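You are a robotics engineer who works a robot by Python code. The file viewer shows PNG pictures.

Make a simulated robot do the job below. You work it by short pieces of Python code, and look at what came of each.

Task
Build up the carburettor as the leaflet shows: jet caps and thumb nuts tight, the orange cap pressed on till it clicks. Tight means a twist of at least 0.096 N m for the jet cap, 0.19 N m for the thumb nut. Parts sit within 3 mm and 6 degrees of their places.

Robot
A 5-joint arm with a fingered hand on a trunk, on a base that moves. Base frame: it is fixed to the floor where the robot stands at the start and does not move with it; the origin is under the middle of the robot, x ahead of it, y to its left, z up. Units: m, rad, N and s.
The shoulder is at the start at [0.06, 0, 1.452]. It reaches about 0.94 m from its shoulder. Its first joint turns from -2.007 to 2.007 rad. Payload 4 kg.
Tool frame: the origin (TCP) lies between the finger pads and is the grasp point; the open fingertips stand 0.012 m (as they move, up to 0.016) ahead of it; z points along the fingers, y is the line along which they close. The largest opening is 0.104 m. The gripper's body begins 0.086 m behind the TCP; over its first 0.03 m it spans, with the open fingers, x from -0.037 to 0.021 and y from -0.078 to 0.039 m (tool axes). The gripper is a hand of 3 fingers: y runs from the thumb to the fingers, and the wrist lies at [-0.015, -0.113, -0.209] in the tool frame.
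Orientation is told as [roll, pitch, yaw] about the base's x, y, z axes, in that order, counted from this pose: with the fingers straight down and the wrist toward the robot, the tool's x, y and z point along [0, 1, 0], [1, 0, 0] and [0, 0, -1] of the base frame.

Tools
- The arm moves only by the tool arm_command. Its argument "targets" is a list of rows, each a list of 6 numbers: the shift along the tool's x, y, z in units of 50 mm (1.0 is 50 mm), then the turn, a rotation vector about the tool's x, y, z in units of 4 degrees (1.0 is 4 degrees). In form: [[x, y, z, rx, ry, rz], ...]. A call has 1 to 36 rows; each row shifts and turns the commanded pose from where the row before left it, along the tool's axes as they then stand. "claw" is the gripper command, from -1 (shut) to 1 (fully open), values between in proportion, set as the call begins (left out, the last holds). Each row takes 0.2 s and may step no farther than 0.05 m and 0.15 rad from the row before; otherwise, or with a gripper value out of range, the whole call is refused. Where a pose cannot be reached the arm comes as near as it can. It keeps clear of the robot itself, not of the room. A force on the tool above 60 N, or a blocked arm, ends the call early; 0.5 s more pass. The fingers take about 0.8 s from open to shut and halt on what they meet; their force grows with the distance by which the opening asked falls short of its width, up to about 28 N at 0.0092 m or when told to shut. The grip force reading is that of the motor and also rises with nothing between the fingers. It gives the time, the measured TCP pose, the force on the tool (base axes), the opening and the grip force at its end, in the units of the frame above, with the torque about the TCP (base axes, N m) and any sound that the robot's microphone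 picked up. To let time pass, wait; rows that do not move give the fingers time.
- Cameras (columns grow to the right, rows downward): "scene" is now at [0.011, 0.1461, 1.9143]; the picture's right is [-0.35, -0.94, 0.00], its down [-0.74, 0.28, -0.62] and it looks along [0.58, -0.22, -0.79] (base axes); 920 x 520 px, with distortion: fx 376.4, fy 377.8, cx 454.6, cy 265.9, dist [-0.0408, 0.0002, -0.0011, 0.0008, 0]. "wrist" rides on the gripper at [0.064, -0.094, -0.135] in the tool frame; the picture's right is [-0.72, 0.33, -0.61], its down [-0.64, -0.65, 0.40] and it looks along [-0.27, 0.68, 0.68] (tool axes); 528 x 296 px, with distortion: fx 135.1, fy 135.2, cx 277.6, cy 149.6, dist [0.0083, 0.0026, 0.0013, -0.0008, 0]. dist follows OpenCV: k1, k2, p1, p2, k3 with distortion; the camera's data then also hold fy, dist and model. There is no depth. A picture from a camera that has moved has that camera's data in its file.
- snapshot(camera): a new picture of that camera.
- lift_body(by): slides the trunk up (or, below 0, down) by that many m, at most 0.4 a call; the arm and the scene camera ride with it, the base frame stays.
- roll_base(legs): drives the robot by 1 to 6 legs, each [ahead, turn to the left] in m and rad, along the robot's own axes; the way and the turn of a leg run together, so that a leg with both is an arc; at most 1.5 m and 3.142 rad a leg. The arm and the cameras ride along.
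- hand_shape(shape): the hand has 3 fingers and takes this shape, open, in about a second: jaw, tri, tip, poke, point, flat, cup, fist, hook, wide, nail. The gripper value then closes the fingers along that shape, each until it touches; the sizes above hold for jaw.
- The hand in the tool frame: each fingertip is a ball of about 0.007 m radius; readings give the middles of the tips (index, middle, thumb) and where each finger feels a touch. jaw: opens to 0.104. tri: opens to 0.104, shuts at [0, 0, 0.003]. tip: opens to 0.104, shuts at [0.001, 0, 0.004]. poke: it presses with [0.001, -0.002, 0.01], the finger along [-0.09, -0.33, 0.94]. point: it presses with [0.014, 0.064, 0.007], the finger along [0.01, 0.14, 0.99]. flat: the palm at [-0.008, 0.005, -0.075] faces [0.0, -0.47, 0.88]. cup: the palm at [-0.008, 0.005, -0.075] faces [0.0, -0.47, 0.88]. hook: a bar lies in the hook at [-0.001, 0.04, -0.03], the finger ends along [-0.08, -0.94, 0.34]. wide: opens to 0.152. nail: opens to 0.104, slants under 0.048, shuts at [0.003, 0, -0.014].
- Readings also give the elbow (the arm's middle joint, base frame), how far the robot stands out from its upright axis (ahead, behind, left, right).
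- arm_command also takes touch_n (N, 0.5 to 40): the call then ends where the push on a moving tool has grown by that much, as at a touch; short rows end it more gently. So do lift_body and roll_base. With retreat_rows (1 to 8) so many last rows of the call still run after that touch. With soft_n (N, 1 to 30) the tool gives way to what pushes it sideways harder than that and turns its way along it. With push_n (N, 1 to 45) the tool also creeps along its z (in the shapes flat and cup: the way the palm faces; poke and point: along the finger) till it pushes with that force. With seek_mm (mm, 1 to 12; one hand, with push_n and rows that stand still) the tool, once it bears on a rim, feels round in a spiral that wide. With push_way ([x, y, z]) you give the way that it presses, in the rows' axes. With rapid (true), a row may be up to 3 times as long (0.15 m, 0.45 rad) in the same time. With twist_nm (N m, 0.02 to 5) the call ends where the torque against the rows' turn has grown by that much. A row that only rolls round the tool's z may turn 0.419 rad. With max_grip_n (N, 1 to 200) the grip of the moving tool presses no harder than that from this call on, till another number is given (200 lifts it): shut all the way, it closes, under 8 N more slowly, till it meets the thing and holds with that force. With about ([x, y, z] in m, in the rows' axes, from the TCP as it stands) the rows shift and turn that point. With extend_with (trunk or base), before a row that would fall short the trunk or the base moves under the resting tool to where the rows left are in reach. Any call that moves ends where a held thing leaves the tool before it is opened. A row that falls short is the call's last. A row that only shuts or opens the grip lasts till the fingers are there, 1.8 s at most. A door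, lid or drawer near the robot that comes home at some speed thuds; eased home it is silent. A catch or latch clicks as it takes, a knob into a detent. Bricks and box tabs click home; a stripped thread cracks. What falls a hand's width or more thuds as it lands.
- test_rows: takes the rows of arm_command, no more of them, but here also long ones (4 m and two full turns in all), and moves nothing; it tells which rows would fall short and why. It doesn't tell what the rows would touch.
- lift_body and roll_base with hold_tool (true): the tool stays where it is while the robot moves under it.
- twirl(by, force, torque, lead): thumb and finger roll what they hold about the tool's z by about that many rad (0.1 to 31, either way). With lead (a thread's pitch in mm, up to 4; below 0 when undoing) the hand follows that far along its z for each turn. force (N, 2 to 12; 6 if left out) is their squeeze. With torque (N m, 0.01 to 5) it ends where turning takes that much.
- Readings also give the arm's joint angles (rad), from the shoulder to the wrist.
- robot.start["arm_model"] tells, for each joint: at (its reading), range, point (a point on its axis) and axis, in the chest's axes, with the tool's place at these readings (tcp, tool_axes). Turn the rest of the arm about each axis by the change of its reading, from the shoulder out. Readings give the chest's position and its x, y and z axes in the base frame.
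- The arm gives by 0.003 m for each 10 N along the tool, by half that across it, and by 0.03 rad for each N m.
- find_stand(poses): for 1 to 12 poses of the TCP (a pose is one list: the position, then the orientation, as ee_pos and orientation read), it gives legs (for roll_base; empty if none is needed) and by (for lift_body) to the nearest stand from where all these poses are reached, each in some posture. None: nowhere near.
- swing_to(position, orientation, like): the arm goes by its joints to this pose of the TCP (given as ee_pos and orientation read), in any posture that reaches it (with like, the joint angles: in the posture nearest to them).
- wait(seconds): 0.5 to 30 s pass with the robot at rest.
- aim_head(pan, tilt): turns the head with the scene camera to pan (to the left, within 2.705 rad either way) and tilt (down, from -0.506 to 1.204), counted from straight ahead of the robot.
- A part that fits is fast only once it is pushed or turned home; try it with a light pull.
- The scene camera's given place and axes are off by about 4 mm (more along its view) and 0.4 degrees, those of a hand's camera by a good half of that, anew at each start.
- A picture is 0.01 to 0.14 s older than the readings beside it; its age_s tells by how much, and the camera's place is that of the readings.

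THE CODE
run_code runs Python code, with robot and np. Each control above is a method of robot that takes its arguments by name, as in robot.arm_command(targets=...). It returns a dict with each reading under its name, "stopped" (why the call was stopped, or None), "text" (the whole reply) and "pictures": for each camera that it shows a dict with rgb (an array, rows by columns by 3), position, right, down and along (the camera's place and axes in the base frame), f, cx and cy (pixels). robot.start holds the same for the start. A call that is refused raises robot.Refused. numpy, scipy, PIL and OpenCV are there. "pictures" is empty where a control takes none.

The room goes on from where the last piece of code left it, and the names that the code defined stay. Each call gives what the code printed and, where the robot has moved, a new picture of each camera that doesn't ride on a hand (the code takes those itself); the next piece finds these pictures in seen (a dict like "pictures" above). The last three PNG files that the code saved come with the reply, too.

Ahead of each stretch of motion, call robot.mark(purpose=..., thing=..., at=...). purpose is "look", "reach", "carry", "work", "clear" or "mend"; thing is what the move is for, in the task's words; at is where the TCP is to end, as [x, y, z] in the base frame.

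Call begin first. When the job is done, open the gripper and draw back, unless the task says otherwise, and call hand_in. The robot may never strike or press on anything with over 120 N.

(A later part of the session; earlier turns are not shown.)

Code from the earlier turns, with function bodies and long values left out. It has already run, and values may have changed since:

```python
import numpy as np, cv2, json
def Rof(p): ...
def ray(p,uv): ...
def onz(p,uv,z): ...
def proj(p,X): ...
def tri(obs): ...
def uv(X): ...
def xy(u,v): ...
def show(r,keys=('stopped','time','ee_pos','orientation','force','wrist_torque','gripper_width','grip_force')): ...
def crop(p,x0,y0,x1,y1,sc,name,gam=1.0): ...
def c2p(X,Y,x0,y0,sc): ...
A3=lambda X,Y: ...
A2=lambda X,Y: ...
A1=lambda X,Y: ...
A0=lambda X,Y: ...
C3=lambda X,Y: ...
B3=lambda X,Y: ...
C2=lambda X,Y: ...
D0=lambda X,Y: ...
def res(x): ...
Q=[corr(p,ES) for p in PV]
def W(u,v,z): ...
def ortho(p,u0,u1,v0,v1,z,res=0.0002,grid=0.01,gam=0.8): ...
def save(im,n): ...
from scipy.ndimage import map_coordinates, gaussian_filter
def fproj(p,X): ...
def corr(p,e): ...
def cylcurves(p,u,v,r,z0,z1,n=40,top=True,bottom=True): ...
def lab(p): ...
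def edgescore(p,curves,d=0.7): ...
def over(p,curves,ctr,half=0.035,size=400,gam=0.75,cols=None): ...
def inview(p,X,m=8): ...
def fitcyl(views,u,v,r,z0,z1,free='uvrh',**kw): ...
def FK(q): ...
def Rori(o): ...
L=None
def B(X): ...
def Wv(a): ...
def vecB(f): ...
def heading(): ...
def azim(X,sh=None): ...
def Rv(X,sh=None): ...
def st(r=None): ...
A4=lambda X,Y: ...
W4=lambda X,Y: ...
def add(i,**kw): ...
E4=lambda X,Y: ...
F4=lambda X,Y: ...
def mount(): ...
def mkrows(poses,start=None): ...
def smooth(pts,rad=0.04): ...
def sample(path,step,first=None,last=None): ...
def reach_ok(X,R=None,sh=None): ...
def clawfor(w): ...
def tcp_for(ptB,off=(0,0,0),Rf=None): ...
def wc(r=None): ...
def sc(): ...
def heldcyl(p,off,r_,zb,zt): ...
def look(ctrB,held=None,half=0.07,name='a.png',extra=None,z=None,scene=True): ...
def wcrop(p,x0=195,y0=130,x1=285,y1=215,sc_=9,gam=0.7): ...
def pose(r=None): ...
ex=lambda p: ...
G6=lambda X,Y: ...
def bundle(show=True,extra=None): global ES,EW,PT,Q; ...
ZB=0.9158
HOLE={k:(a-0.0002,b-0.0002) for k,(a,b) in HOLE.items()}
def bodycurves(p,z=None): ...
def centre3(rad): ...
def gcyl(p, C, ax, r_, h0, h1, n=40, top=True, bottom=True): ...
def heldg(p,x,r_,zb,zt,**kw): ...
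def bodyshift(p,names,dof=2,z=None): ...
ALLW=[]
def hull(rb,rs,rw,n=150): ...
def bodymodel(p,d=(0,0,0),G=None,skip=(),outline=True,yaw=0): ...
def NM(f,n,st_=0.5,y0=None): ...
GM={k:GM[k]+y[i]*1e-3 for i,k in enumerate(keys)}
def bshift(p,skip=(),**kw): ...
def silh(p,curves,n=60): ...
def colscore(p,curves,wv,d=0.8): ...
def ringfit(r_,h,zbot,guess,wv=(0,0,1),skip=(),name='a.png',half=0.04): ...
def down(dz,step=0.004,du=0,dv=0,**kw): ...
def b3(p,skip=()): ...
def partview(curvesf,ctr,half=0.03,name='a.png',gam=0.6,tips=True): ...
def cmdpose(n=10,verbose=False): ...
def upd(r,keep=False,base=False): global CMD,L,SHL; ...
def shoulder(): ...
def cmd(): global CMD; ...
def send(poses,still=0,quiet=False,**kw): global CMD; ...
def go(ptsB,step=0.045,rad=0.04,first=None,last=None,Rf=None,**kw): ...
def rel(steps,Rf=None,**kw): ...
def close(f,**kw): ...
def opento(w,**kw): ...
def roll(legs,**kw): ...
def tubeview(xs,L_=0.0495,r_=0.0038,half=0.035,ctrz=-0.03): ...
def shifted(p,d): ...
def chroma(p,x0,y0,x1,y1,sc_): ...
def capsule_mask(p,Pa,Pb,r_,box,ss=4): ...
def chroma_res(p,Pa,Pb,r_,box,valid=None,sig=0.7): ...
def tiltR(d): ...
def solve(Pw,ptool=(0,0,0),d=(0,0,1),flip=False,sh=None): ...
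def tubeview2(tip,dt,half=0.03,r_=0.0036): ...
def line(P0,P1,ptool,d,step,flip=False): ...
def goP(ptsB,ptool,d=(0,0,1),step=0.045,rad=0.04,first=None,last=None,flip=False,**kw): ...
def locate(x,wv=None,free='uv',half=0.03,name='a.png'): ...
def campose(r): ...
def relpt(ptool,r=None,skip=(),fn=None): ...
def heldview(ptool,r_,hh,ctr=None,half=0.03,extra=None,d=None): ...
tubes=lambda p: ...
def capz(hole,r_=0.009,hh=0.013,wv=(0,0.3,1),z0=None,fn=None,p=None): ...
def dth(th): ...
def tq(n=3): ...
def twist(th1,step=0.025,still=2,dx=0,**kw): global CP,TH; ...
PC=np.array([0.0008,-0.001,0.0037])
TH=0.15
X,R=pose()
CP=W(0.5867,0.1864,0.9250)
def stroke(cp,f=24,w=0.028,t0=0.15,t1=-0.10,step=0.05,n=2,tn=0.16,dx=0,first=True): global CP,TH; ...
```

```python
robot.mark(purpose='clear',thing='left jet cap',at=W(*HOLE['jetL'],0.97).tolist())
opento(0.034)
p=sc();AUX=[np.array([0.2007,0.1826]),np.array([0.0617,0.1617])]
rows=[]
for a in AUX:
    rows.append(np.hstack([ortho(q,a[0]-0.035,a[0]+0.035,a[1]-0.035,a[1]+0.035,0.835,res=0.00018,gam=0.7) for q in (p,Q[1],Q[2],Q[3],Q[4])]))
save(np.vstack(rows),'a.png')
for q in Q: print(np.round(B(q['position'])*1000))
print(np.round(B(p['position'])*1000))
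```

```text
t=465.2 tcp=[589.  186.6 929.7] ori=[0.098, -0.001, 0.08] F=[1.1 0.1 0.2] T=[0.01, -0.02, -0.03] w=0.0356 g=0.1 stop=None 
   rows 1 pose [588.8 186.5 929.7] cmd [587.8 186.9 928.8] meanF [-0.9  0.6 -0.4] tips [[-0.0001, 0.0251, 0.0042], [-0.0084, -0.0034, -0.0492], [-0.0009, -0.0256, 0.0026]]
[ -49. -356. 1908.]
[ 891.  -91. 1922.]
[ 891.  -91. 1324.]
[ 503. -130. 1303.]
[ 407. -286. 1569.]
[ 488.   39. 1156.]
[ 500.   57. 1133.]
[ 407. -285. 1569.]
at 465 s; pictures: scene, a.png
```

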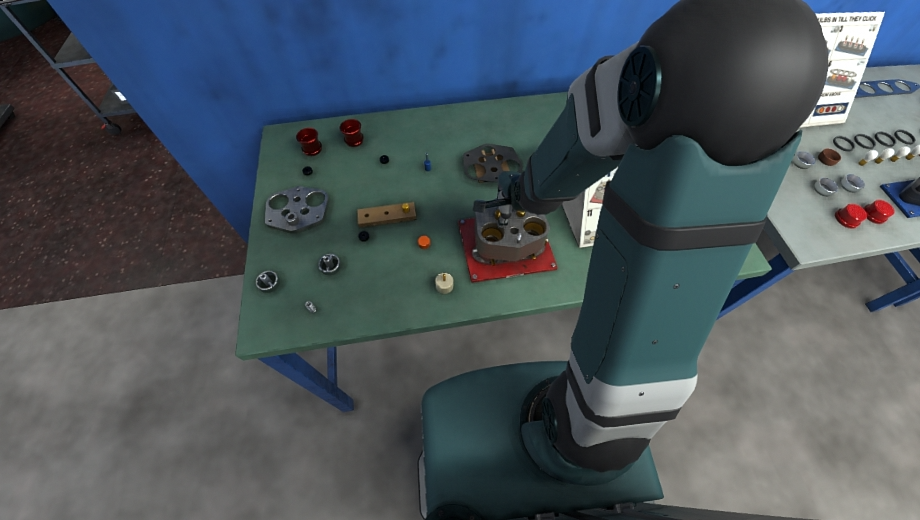

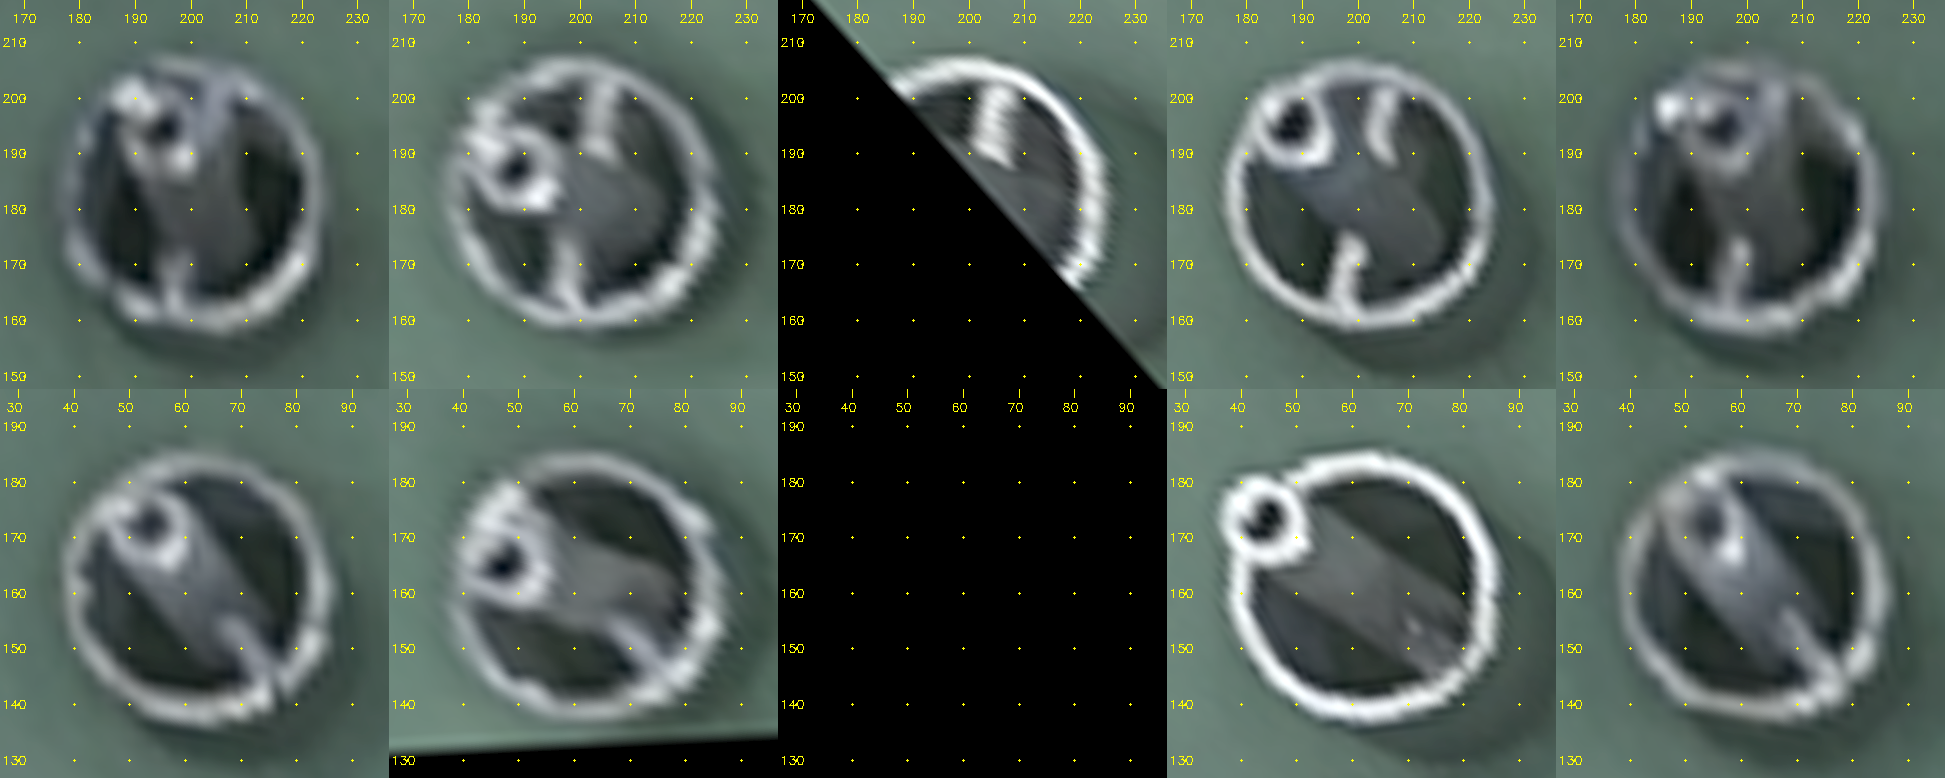

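```python
def gob(ptsB,ptool=(0,0,0),d0=None,d1=(0,0,1),f0=0.0,f1=0.5,step=0.045,rad=0.04,first=None,last=None,flip=False,dry=False,**kw):
    "tool point along a path while the down-direction in the tool blends from d0 to d1"
    X,R=cmd();ptool=np.array(ptool,float);d0=R.T@[0,0,-1.] if d0 is None else np.array(d0,float);d1=np.array(d1,float)
    pts=sample(smooth([X+R@ptool]+[Wv(a) for a in ptsB],rad),step,first,last);n=len(pts);ps=[]
    for i,p_ in enumerate(pts):
        f=np.clip(((i+1)/n-f0)/(f1-f0),0,1);f=f*f*(3-2*f);ps.append(solve(p_,ptool,d0+(d1-d0)*f,flip))
    for X_,R_ in ps:
        e=reach_ok(X_,R_)
        if e: raise Exception(f'out of reach {B(X_)} {e}')
    if dry: return ps
    return send(ps,**kw)
PINv=np.array([0.0006,-0.001,0.0])
print(GM)
robot.mark(purpose='reach',thing='first inner venturi',at=W(*AUX[0],0.853).tolist())
c=B(cmd()[0])
gob([[c[0]-0.0007,c[1]-0.001,0.972],[0.50,0.185,0.972],[0.215,0.183,0.91],[*AUX[0],0.872]],PINv,first=0.012,rad=0.025,f0=0.05,f1=0.45,claw=clawfor(0.032))
def auxcurves(p,u,v,z0,ang,r_=0.0225,n=40):
    c=cylcurves(p,u,v,r_,z0,z0+0.013,n=n)+cylcurves(p,u,v,0.0065,z0+0.013,z0+0.0315,n=16,bottom=False)
    s=np.r_[np.linspace(-0.02,-0.008,5),np.linspace(0.008,0.02,5)]
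    return c+[W(u+s*np.cos(ang),v+s*np.sin(ang),z0+0.013)]
partview(lambda q:auxcurves(q,*AUX[0],0.822,np.radians(78.7)),[*AUX[0],0.835],0.04)
```

```text
{'rb': np.float64(0.031979469431515244), 'rs': np.float64(0.012991322227321316), 'rw': np.float64(0.027848770501099917), 'bar': np.float64(0.025000000505942657), 'jet': np.float64(0.005244087239064824), 'pump': np.float64(0.009512101890674269), 'bowl': np.float64(0.020312710574574202), 'ch': np.float64(0.0022617592093592434), 'dz': np.float64(-0.0007682349526568562)}
t=468.0 tcp=[199.9 182.6 872.9] ori=[-0.003, 0.004, 0.976] F=[ 0.4  0.1 -1. ] T=[-0.03, -0.01, 0.0] w=0.0303 g=0.1 stop=None 
   rows 12 pose [199.8 182.1 872.4] cmd [200.5 183.8 872. ] meanF  tips [[0.0, 0.0236, 0.0039], [-0.0083, -0.003, -0.0472], [-0.0007, -0.0237, 0.003]]
at 468 s; pictures: scene, a.png
```

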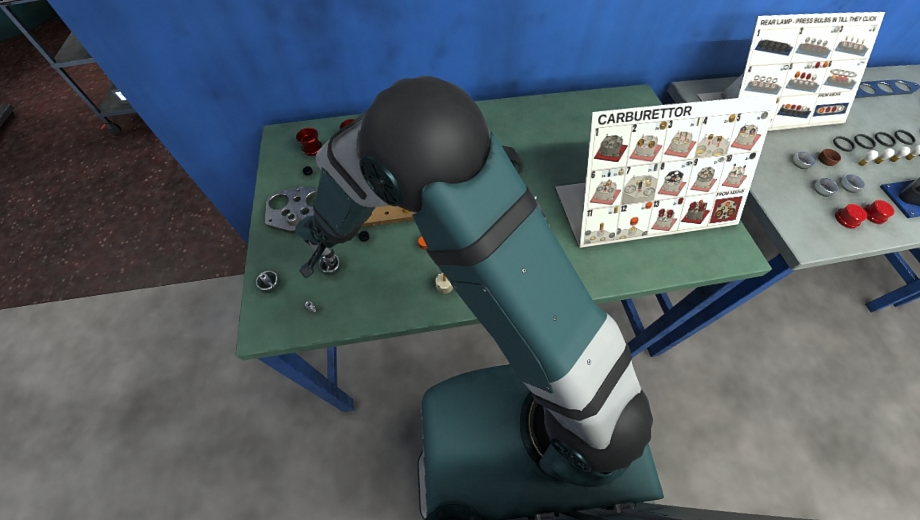

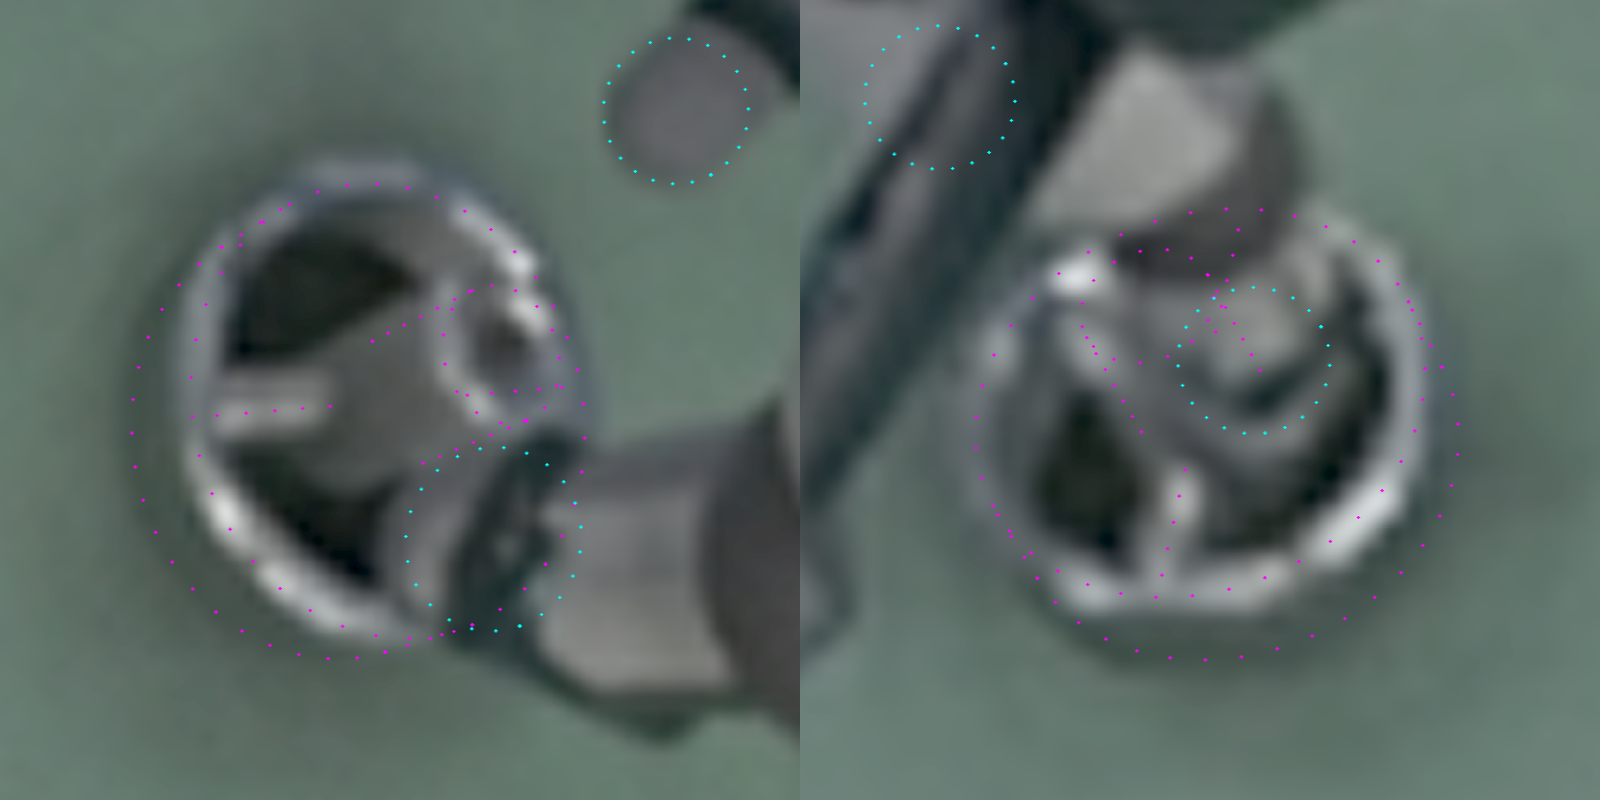

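```python
def bright(p,pts):
    q=fproj(p,pts);Lc=lab(p)[...,0];return map_coordinates(Lc,[q[:,1],q[:,0]],order=1)
aa=np.linspace(0,2*np.pi,90,endpoint=False)
def ringpts(u,v,z,r_,a=aa): return W(u+r_*np.cos(a),v+r_*np.sin(a),np.full(len(a),z))
def ridge(p,u,v,z,r_,d=0.0022,a=aa):
    m=bright(p,ringpts(u,v,z,r_,a));i_=bright(p,ringpts(u,v,z,r_-d,a));o=bright(p,ringpts(u,v,z,r_+d,a))
    return np.mean(np.sqrt(np.maximum(np.minimum(m-i_,m-o)+0.3*(2*m-i_-o),0)+1))
pw=wc();ps=sc()
views=[pw,ps,Q[1],Q[3],Q[4]]
y=NM(lambda y:-sum(ridge(q,0.2007+y[0]*1e-3,0.1826+y[1]*1e-3,0.835+y[2]*1e-3,0.0225+y[3]*1e-3) for q in views),4,1.0);print('rim',y)
for q in views:
    y2=NM(lambda y2:-ridge(q,0.2007+y2[0]*1e-3,0.1826+y2[1]*1e-3,0.835+y[2]*1e-3,0.0225+y2[2]*1e-3),3,0.7);print(y2)
yt=NM(lambda t:-sum(ridge(q,0.2007+t[0]*1e-3,0.1826+t[1]*1e-3,0.8535+t[2]*1e-3,0.005+t[3]*1e-3) for q in (pw,Q[1],Q[3],Q[4])),4,1.0);print('tube',yt)
save(np.hstack([over(q,[ringpts(0.2007+y[0]*1e-3,0.1826+y[1]*1e-3,0.835+y[2]*1e-3,0.0225+y[3]*1e-3,aa[::3]),ringpts(0.2007+yt[0]*1e-3,0.1826+yt[1]*1e-3,0.8535+yt[2]*1e-3,0.005+yt[3]*1e-3,aa[::9]),ringpts(0.2007+y[0]*1e-3,0.1826+y[1]*1e-3,0.822,0.0235+y[3]*1e-3,aa[::3])],W(0.2007,0.1826,0.836),0.04,600,gam=0.8,cols=[(255,0,255),(255,0,255),(255,255,0)]) for q in (pw,Q[3],Q[1])]),'a.png')
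```

```text
rim [-0.7808  0.1944 -0.572  -0.0924]
[-0.9116  0.0108 -0.4038]
[-0.527 -0.3   -0.393]
[-0.8714  0.2179 -0.096 ]
[-0.6881  0.2749  0.0211]
[-0.522  -0.1042 -0.2524]
tube [ 0.1066 -0.4286  0.0874  0.6112]
at 468 s; pictures: a.png
```

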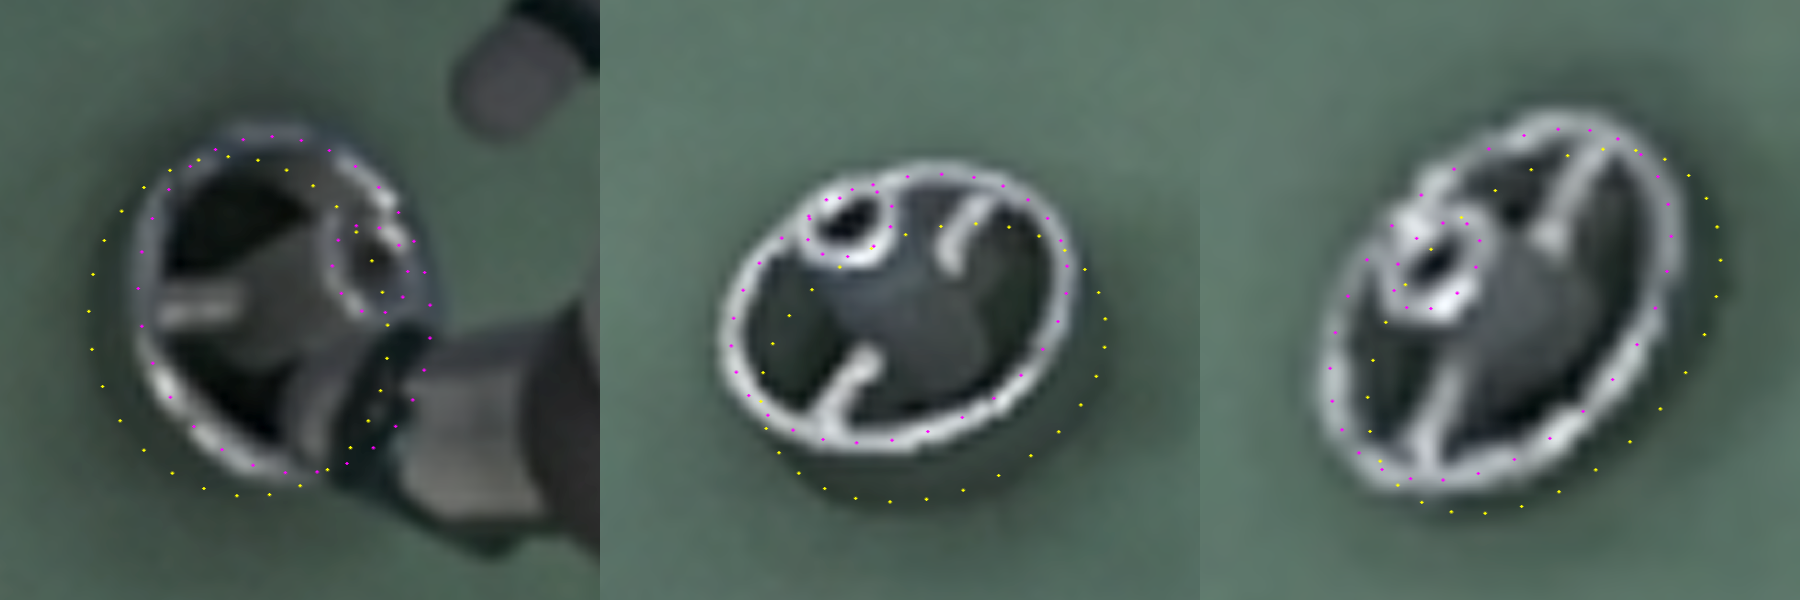

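```python
for r in ALLW:
    if r['time']<110 and r['grip_force']>3: print(r['time'],r['shape'],np.round(B(r['ee_pos'])*1000,1),'F',np.round(vecB(r['force']),1),r['gripper_width'],r['grip_force'],r.get('touch'))
def tool_of(ptB):
    X,R=campose(L);t=R.T@(Wv(ptB)-X);Xc,Rc=cmd();return t,B(Xc+Rc@t)
t,onb=tool_of([0.2007-0.0007,0.1826,0.835]);print(t*1000,onb*1000)
```

```text
84.5 jaw [629.5 156.5 946.2] F [ 0.3  0.4 -1.3] 0.0404 13.4 [[0.0059, 0.0239, 0.0041], [-0.0095, 0.0221, 0.0041], [0.001, -0.0231, 0.0022]]
86.0 jaw [638.2 157.4 940.2] F [-1.3 -0.1  3.8] 0.0409 6.8 [[0.0048, 0.0247, 0.0044], [-0.0086, 0.0219, 0.0038], [-0.0005, -0.0232, 0.0029]]
86.6 jaw [639.1 156.9 939.4] F [-1.2 -0.6  2.7] 0.0388 25.7 [[0.006, 0.0241, 0.0044], [-0.0098, 0.0219, 0.0041], [-0.0005, -0.0227, 0.0026]]
88.5 jaw [658.5 150.3 940.8] F [ 0.2 -0.1 -1.5] 0.0374 26.2 [[0.0061, 0.024, 0.0035], [-0.0084, 0.0217, 0.0047], [0.0003, -0.0231, 0.003]]
89.8 jaw [658.8 150.  937.2] F [-0.3 -0.8  0.7] 0.0374 25.8 [[0.0056, 0.0236, 0.0037], [-0.0089, 0.0222, 0.0044], [0.0012, -0.0229, 0.0026]]
91.1 jaw [658.3 149.4 935.7] F [-2.1 -0.   1.6] 0.0369 25.7 [[0.0064, 0.0239, 0.0046], [-0.0089, 0.022, 0.0039], [0.0014, -0.0232, 0.0029]]
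93.0 jaw [656.  149.7 939.1] F [ 3.9 -0.4 -0.8] 0.0369 25.7 [[0.006, 0.0246, 0.0047], [-0.0101, 0.0219, 0.0043], [-0.0012, -0.0236, 0.0027]]
94.3 jaw [656.4 150.  932.8] F [4.1 0.9 0. ] 0.0365 25.8 [[0.0062, 0.0243, 0.004], [-0.0094, 0.0213, 0.0044], [-0.0003, -0.0225, 0.0024]]
95.2 jaw [657.4 150.1 930.1] F [ 1.   0.2 -0.6] 0.0365 25.9 [[0.0059, 0.0243, 0.003], [-0.0086, 0.0228, 0.0042], [0.0016, -0.0239, 0.0033]]
104.2 tri [340.2 302.7 872.3] F [ 0.4  0.2 -0.8] 0.0002 9.9 [[0.0027, 0.0025, 0.0039], [-0.0051, 0.0053, 0.0038], [0.0008, -0.002, 0.003]]
107.1 tri [634.7 185.2 969.6] F [ 0.  -0.3 -0.4] 0.0002 10.1 None
109.1 tri [637.  177.8 965.8] F [ 0.5 -0.1 -1.1] 0.0002 9.7 None
[-0.6693  0.7569 36.8421] [200.5682 184.7634 835.1579]
at 468 s; pictures: none, as the robot has not moved
```

```python
goP([[0.2002,0.1833,0.8525]],PINv,step=0.012,touch_n=4)
pw=wc()
y2=NM(lambda y2:-ridge(pw,0.2+y2[0]*1e-3,0.1826+y2[1]*1e-3,0.8345,0.0223),2,0.7);print(y2)
t,onb=tool_of([0.2+y2[0]*1e-3,0.1826+y2[1]*1e-3,0.8345]);print(t*1000,onb*1000)
def auxcurves(p,u,v,z0,ang,n=30):
    s=np.r_[np.linspace(-0.02,-0.009,5),np.linspace(0.009,0.02,5)]
    return [ringpts(u,v,z0+0.0125,0.0223,aa[::3]),ringpts(u,v,z0+0.0315,0.0056,aa[::9]),W(u+s*np.cos(ang),v+s*np.sin(ang),np.full(10,z0+0.0125))]
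partview(lambda q:auxcurves(q,0.2+y2[0]*1e-3,0.1826+y2[1]*1e-3,0.822,np.radians(78.7)),[*AUX[0],0.84],0.04)
```

```text
t=469.2 tcp=[200.9 183.1 852.2] ori=[-0.004, 0.003, 0.974] F=[ 0.2 -0.3  0.8] T=[-0.01, 0.02, -0.01] w=0.0303 g=0.0 stop=None 
   rows 3 pose [200.  183.4 852.2] cmd [200.  184.5 852.5] meanF  tips [[0.0, 0.0236, 0.0039], [-0.0083, -0.003, -0.0472], [-0.0007, -0.0237, 0.003]]
[-0.5635  1.441 ]
[-0.4233  0.2578 17.781 ] [200.1944 184.9215 834.719 ]
at 469 s; pictures: scene, a.png
```

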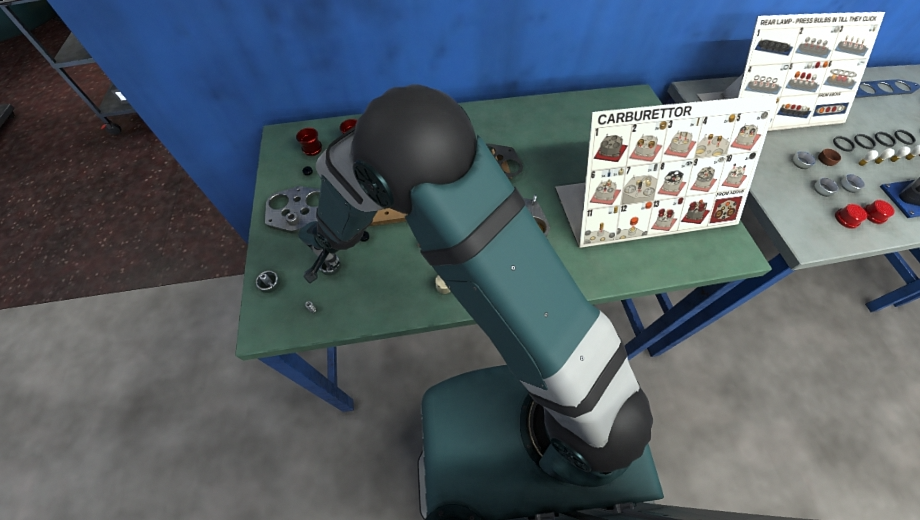

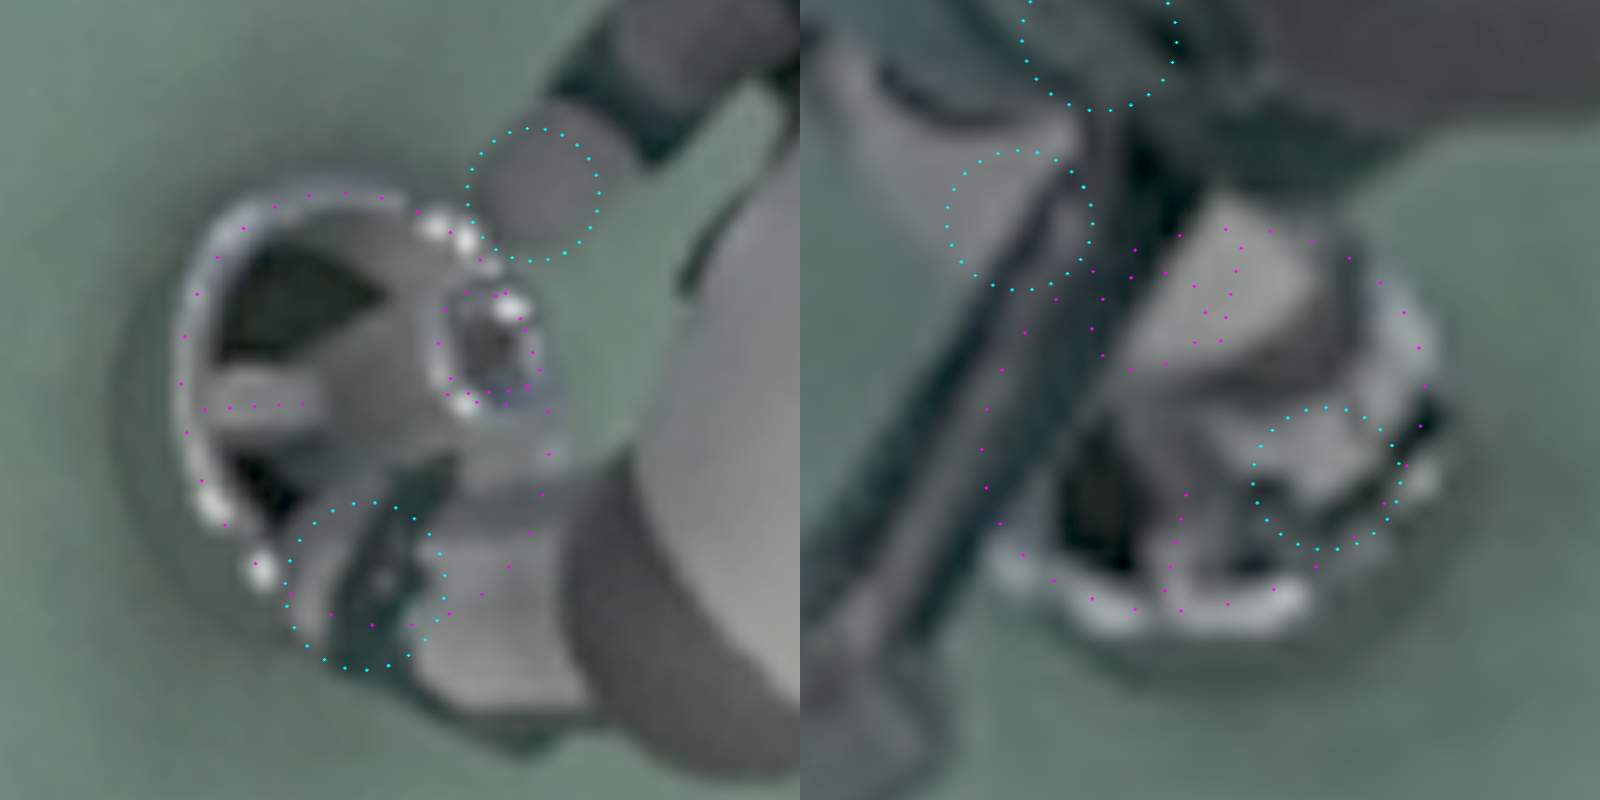

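```python
close(12)
auxP=np.array([0.0003,-0.0008,0.0302])
hR=np.array(HOLE['barR'])
robot.mark(purpose='carry',thing='first inner venturi',at=W(*hR,0.93).tolist())
c=B(cmd()[0]+cmd()[1]@auxP)
goP([[c[0],c[1],0.90],[0.47,0.16,0.965],[hR[0],hR[1],0.965],[hR[0]+0.0002,hR[1]+0.0003,ZB+0.006]],auxP,first=0.008,last=0.008,rad=0.025)
def auxfit(p,X,R,x0,free=2):
    "held venturi: rim ridge, shift in tool x,y"
    def pts(d,r_): return X+(np.array(x0)+[d[0]*1e-3,d[1]*1e-3,-0.0125]+r_*np.c_[np.cos(aa),np.sin(aa),0*aa])@R.T
    def f(d):
        r0=0.0223+(d[2]*1e-3 if len(d)>2 else 0)
        m,i_,o=[bright(p,pts(d,r0+e)) for e in(0,-0.0022,0.0022)]
        return -np.mean(np.sqrt(np.maximum(np.minimum(m-i_,m-o)+0.3*(2*m-i_-o),0)+1))
    d=NM(f,free,0.7);return d,pts(d,0.0223)
X,R=campose(L);pw=wc();d,pts=auxfit(pw,X,R,auxP);print('held shift',d,relpt(auxP,skip=('barR',)),hR)
save(np.hstack([over(pw,[pts[::3]]+bodymodel(pw),W(*hR,ZB+0.008),0.045,800,gam=0.8),over(sc(),[pts[::3]]+bodymodel(sc()),W(*hR,ZB+0.008),0.045,800,gam=0.8)]),'a.png')
```

```text
t=470.7 tcp=[200.9 183.  852.2] ori=[-0.004, 0.003, 0.974] F=[0.1 0.5 0.3] T=[-0.03, 0.0, -0.03] w=0.0093 g=11.7 stop=None {'touch': [[-0.0001, 0.0061, 0.0044], None, [0.0013, -0.0083, 0.003]]}
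   rows 1 pose [200.1 183.2 852.3] cmd [200.  184.5 852.5] meanF [ 0.  -0.   0.3] tips [[0.0015, 0.0092, 0.0045], [-0.007, -0.0024, -0.0504], [-0.0001, -0.0127, 0.0032]]
t=474.2 tcp=[658.3 150.1 952.4] ori=[-0.001, -0.003, 0.044] F=[-0.6 -1.1  0.4] T=[-0.03, 0.02, 0.03] w=0.0086 g=12.0 stop=None {'touch': [[0.001, 0.0065, 0.0037], None, [0.0008, -0.0086, 0.0026]]}
   rows 15 pose [658.5 150.9 952.5] cmd [657.4 151.8 952. ] meanF  tips [[0.0015, 0.0092, 0.0045], [-0.0082, -0.002, -0.0592], [0.0011, -0.0129, 0.0026]]
held shift [-0.7967  0.1593] (array([656.5212, 149.6926, 922.623 ]), array([ 1.7664,  1.5036, -0.2549])) [0.6567 0.1508]
at 474 s; pictures: scene, a.png
```

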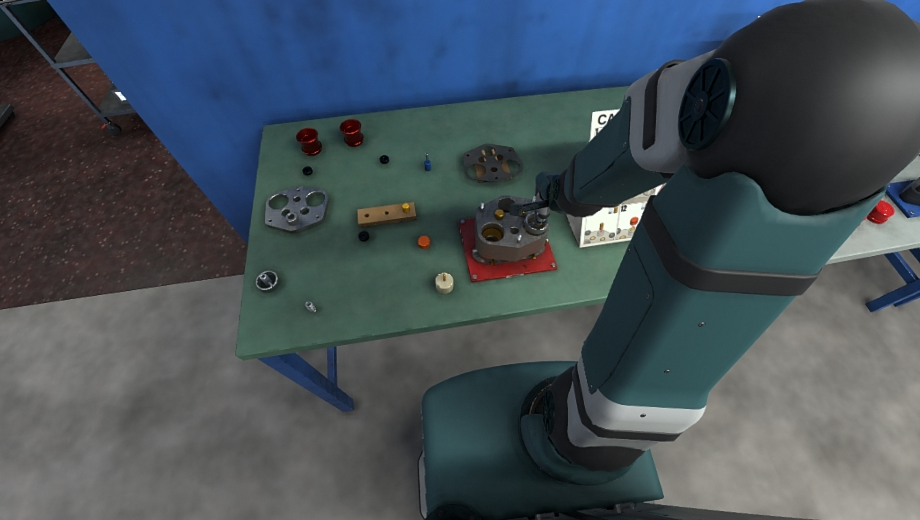

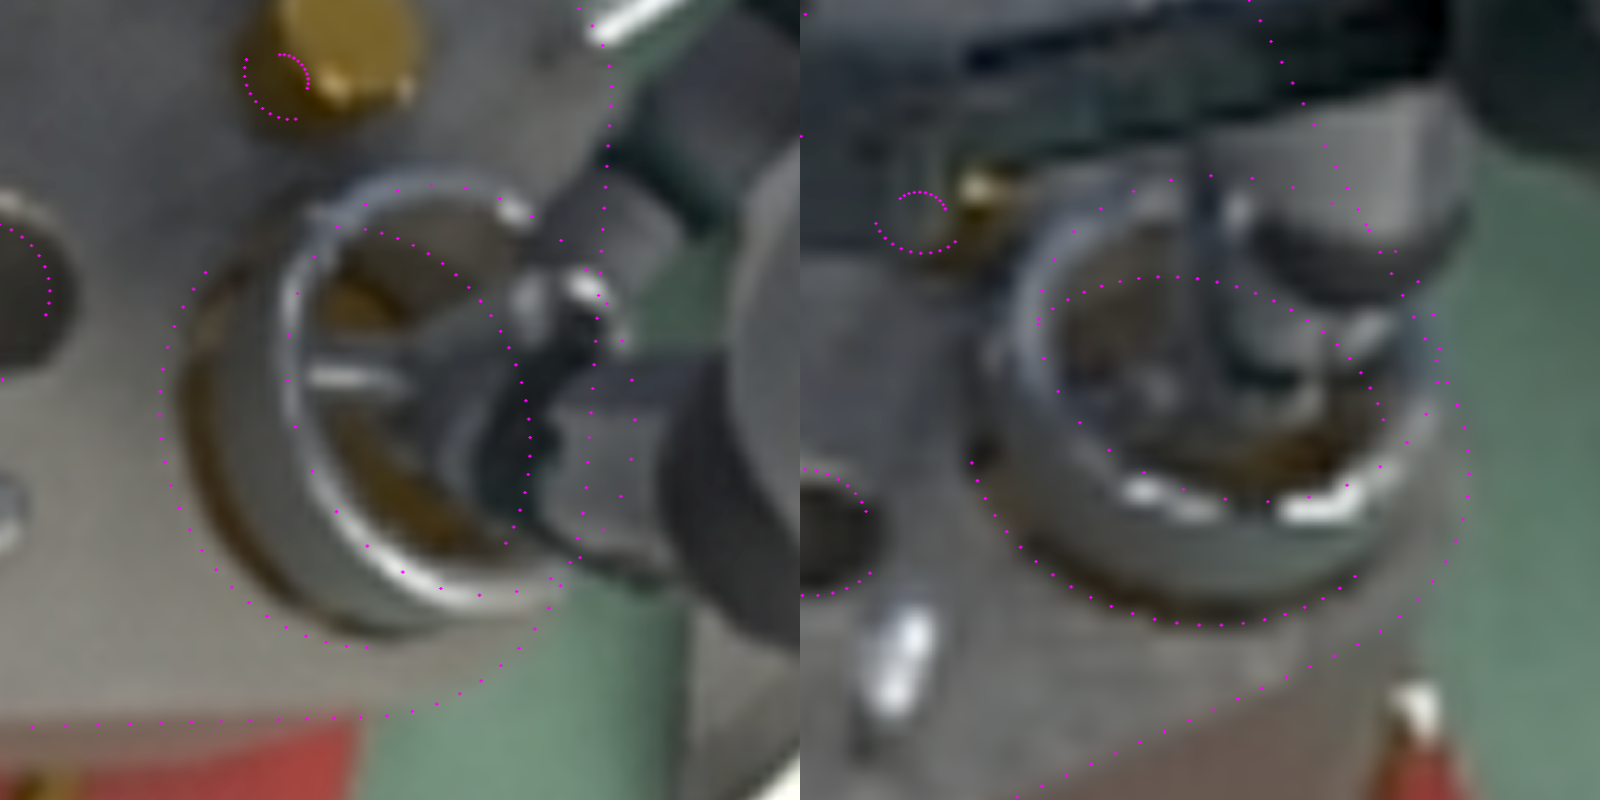

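```python
def auxrel(hole,name,show=True):
    out=[];ims=[]
    X,R=campose(L)
    for i,p in enumerate((wc(),sc())):
        d,pts=auxfit(p,X,R,auxP)
        b=b3(p,(name,'jetL','jetR')) if i==0 else np.r_[bshift(p,skip=(name,'jetL','jetR')),0]
        c=B(X+R@(auxP+[d[0]*1e-3,d[1]*1e-3,0]))*1000-b;out.append(c)
        print('wrist' if i==0 else 'scene','off',np.round(c-np.r_[np.array(hole)*1000,ZB*1000],2),'body',np.round(b,2),'held',np.round(d,2))
        q=shifted(p,b);ims.append(over(q,[pts[::3]-(Wv(b*1e-3)-Wv([0,0,0]))]+bodymodel(q),W(*hole,ZB+0.008),0.045,800,gam=0.8))
    save(np.hstack(ims),'a.png');return out
auxrel(hR,'barR')
goP([[hR[0]-0.0003,hR[1]+0.0006,ZB+0.002]],auxP,step=0.004,still=1)
auxrel(hR,'barR')
```

```text
wrist off [ 0.58 -1.04  6.54] body [1.82 1.41 0.03] held [-0.8   0.16]
scene off [ 0.91 -0.78  6.56] body [-0.   -0.78  0.  ] held [ 0.19 -2.06]
t=475.1 tcp=[657.7 151.7 947.5] ori=[-0.001, -0.006, 0.044] F=[-0.   1.  -0.3] T=[-0.03, 0.0, -0.03] w=0.0086 g=12.1 stop=None {'touch': [[0.0012, 0.0064, 0.0044], None, [0.001, -0.0085, 0.0027]]}
   rows 4 pose [657.3 151.5 947.5] cmd [656.9 152.1 948. ] meanF  tips [[0.0015, 0.0092, 0.0045], [-0.0082, -0.002, -0.0592], [0.0011, -0.0129, 0.0026]]
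wrist off [-0.02  0.11  2.39] body [ 0.57 -0.13 -0.9 ] held [-0.79  0.16]
scene off [0.41 0.9  1.49] body [ 0.14 -0.61  0.  ] held [-0.71  0.46]
at 475 s; pictures: scene, a.png
```

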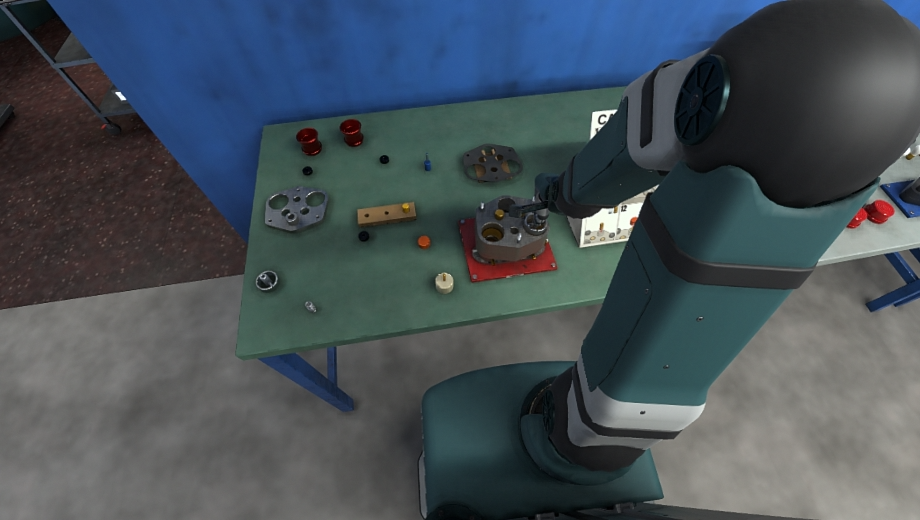

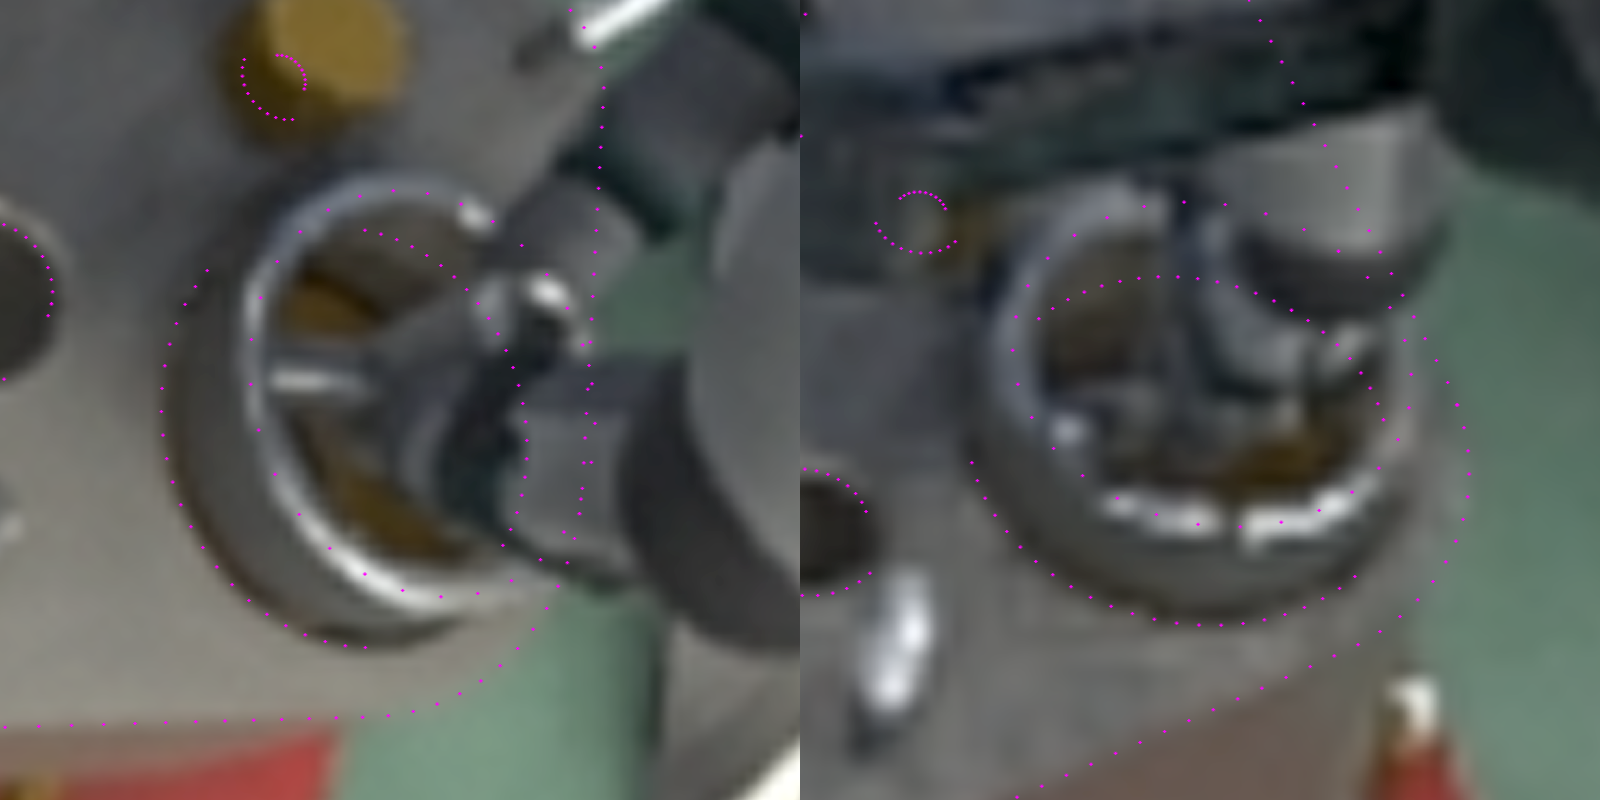

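```python
a=[hR[0]-0.0004,hR[1]+0.0004]
zs=ZB+np.array([0.5,-1,-2.5,-4,-6,-9,-12,-14.5,-16,-17.5,-19])*1e-3
send([solve(W(*a,z),auxP) for z in zs],touch_n=2.5)
auxrel(hR,'barR')
```

```text
t=477.9 tcp=[657.5 151.8 931.8] ori=[0.0, -0.004, 0.043] F=[-0.   0.3  2.3] T=[0.01, 0.01, 0.0] w=0.008 g=11.6 stop=stopped in row 11: the force on the tool changed by as much as was asked; the commanded pose now lies on the row's line, as far along as the tool got {'touch': [[0.0009, 0.0061, 0.0037], None, [0.0022, -0.0079, 0.0026]]}
   rows 11 pose [658.2 152.3 931.2] cmd None meanF  tips [[0.0015, 0.0092, 0.0045], [-0.0082, -0.002, -0.0592], [0.0015, -0.0126, 0.0038]]
wrist off [ -0.49   0.16 -14.57] body [ 2.16  1.28 -0.78] held [0.04 0.01]
scene off [  0.66   1.79 -15.35] body [ 0.15 -0.61  0.  ] held [ 0.81 -0.45]
at 478 s; pictures: scene, a.png
```

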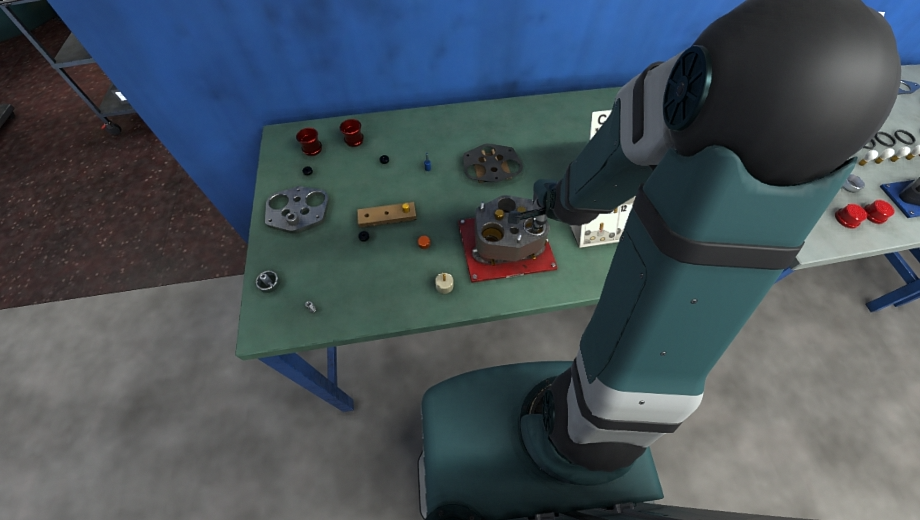

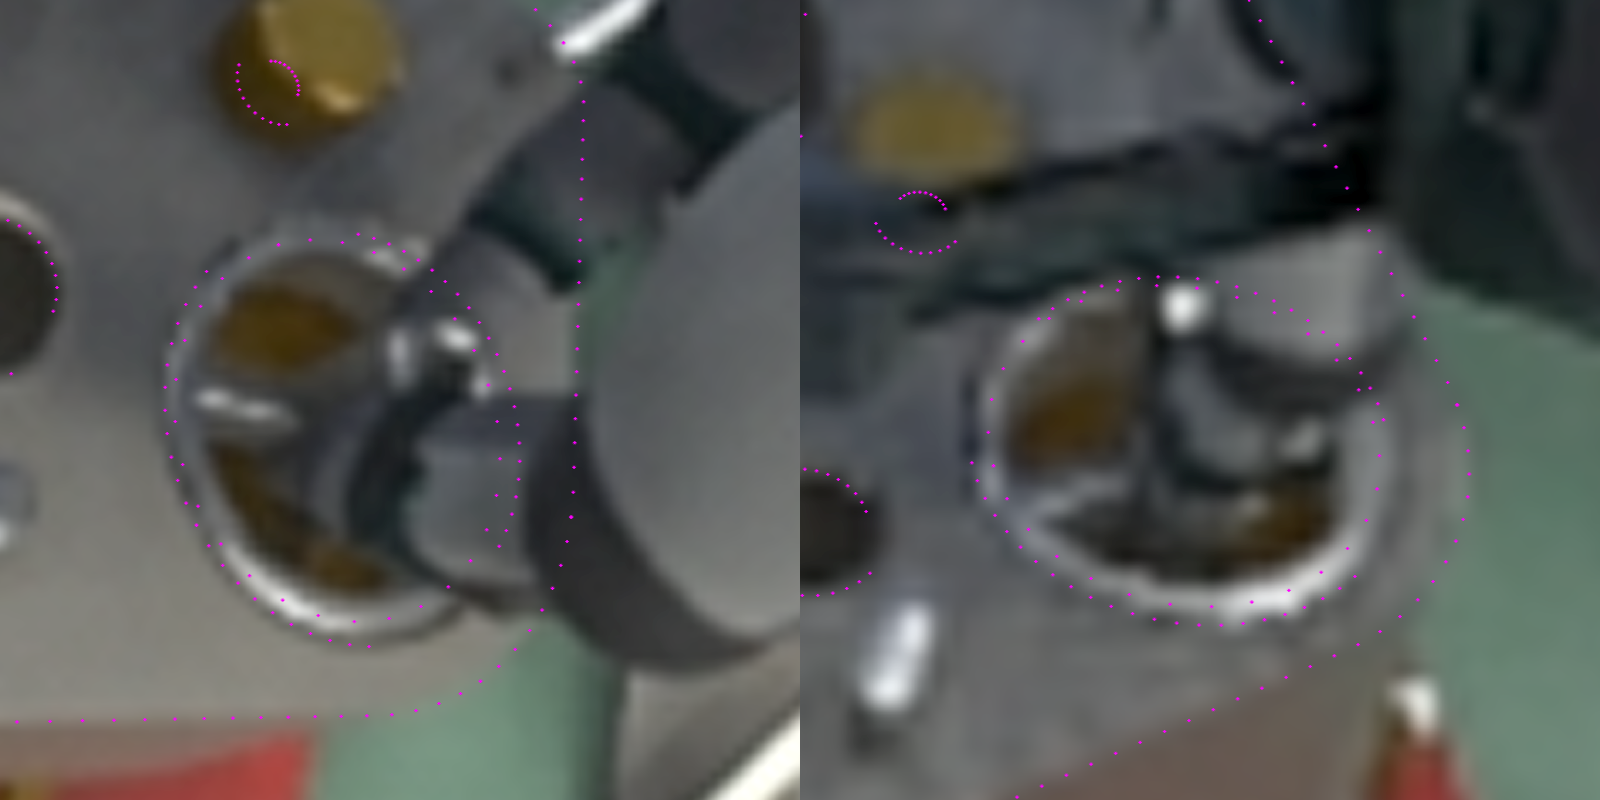

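```python
def strut(hole,name,z=None,views=None,show=True):
    z=z or ZB-0.002;ims=[];res=[]
    for i,p in enumerate(views or (wc(),sc())):
        b=b3(p,(name,'jetL','jetR')) if p['rgb'].shape[1]<600 else np.r_[bshift(p,skip=(name,'jetL','jetR')),0]
        q=shifted(p,b);s=np.linspace(0.012,0.0195,8);A=np.arange(-180,180,1.0);S=[]
        for a in np.radians(A):
            e=np.array([np.cos(a),np.sin(a)]);n=np.array([-e[1],e[0]])
            f=lambda o:bright(q,W(hole[0]+s*e[0]+o*n[0],hole[1]+s*e[1]+o*n[1],np.full(8,z)))
            S.append(np.mean(2*f(0)-f(0.0032)-f(-0.0032)))
        S=np.array(S);pk=[k for k in np.argsort(-S) if S[k]>=S[(k+np.arange(-8,9))%360].max()][:3]
        print('view',i,[(A[k],round(S[k],1)) for k in pk]);res.append(A[pk[0]])
        im=ortho(q,hole[0]-0.032,hole[0]+0.032,hole[1]-0.032,hole[1]+0.032,z,res=0.00009,gam=0.7);h_=im.shape[0]//2
        for x_ in range(0,im.shape[1],14): cv2.circle(im,(x_,h_),1,(255,0,255),-1)
        ims.append(im)
    save(np.hstack(ims),'a.png');return res
strut(hR,'barR')
```

```text
view 0 [(np.float64(-166.0), np.float32(29.5)), (np.float64(58.0), np.float32(11.8)), (np.float64(-34.0), np.float32(11.1))]
view 1 [(np.float64(76.0), np.float32(22.8)), (np.float64(-166.0), np.float32(19.2)), (np.float64(-1.0), np.float32(15.4))]
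at 478 s; pictures: a.png
```

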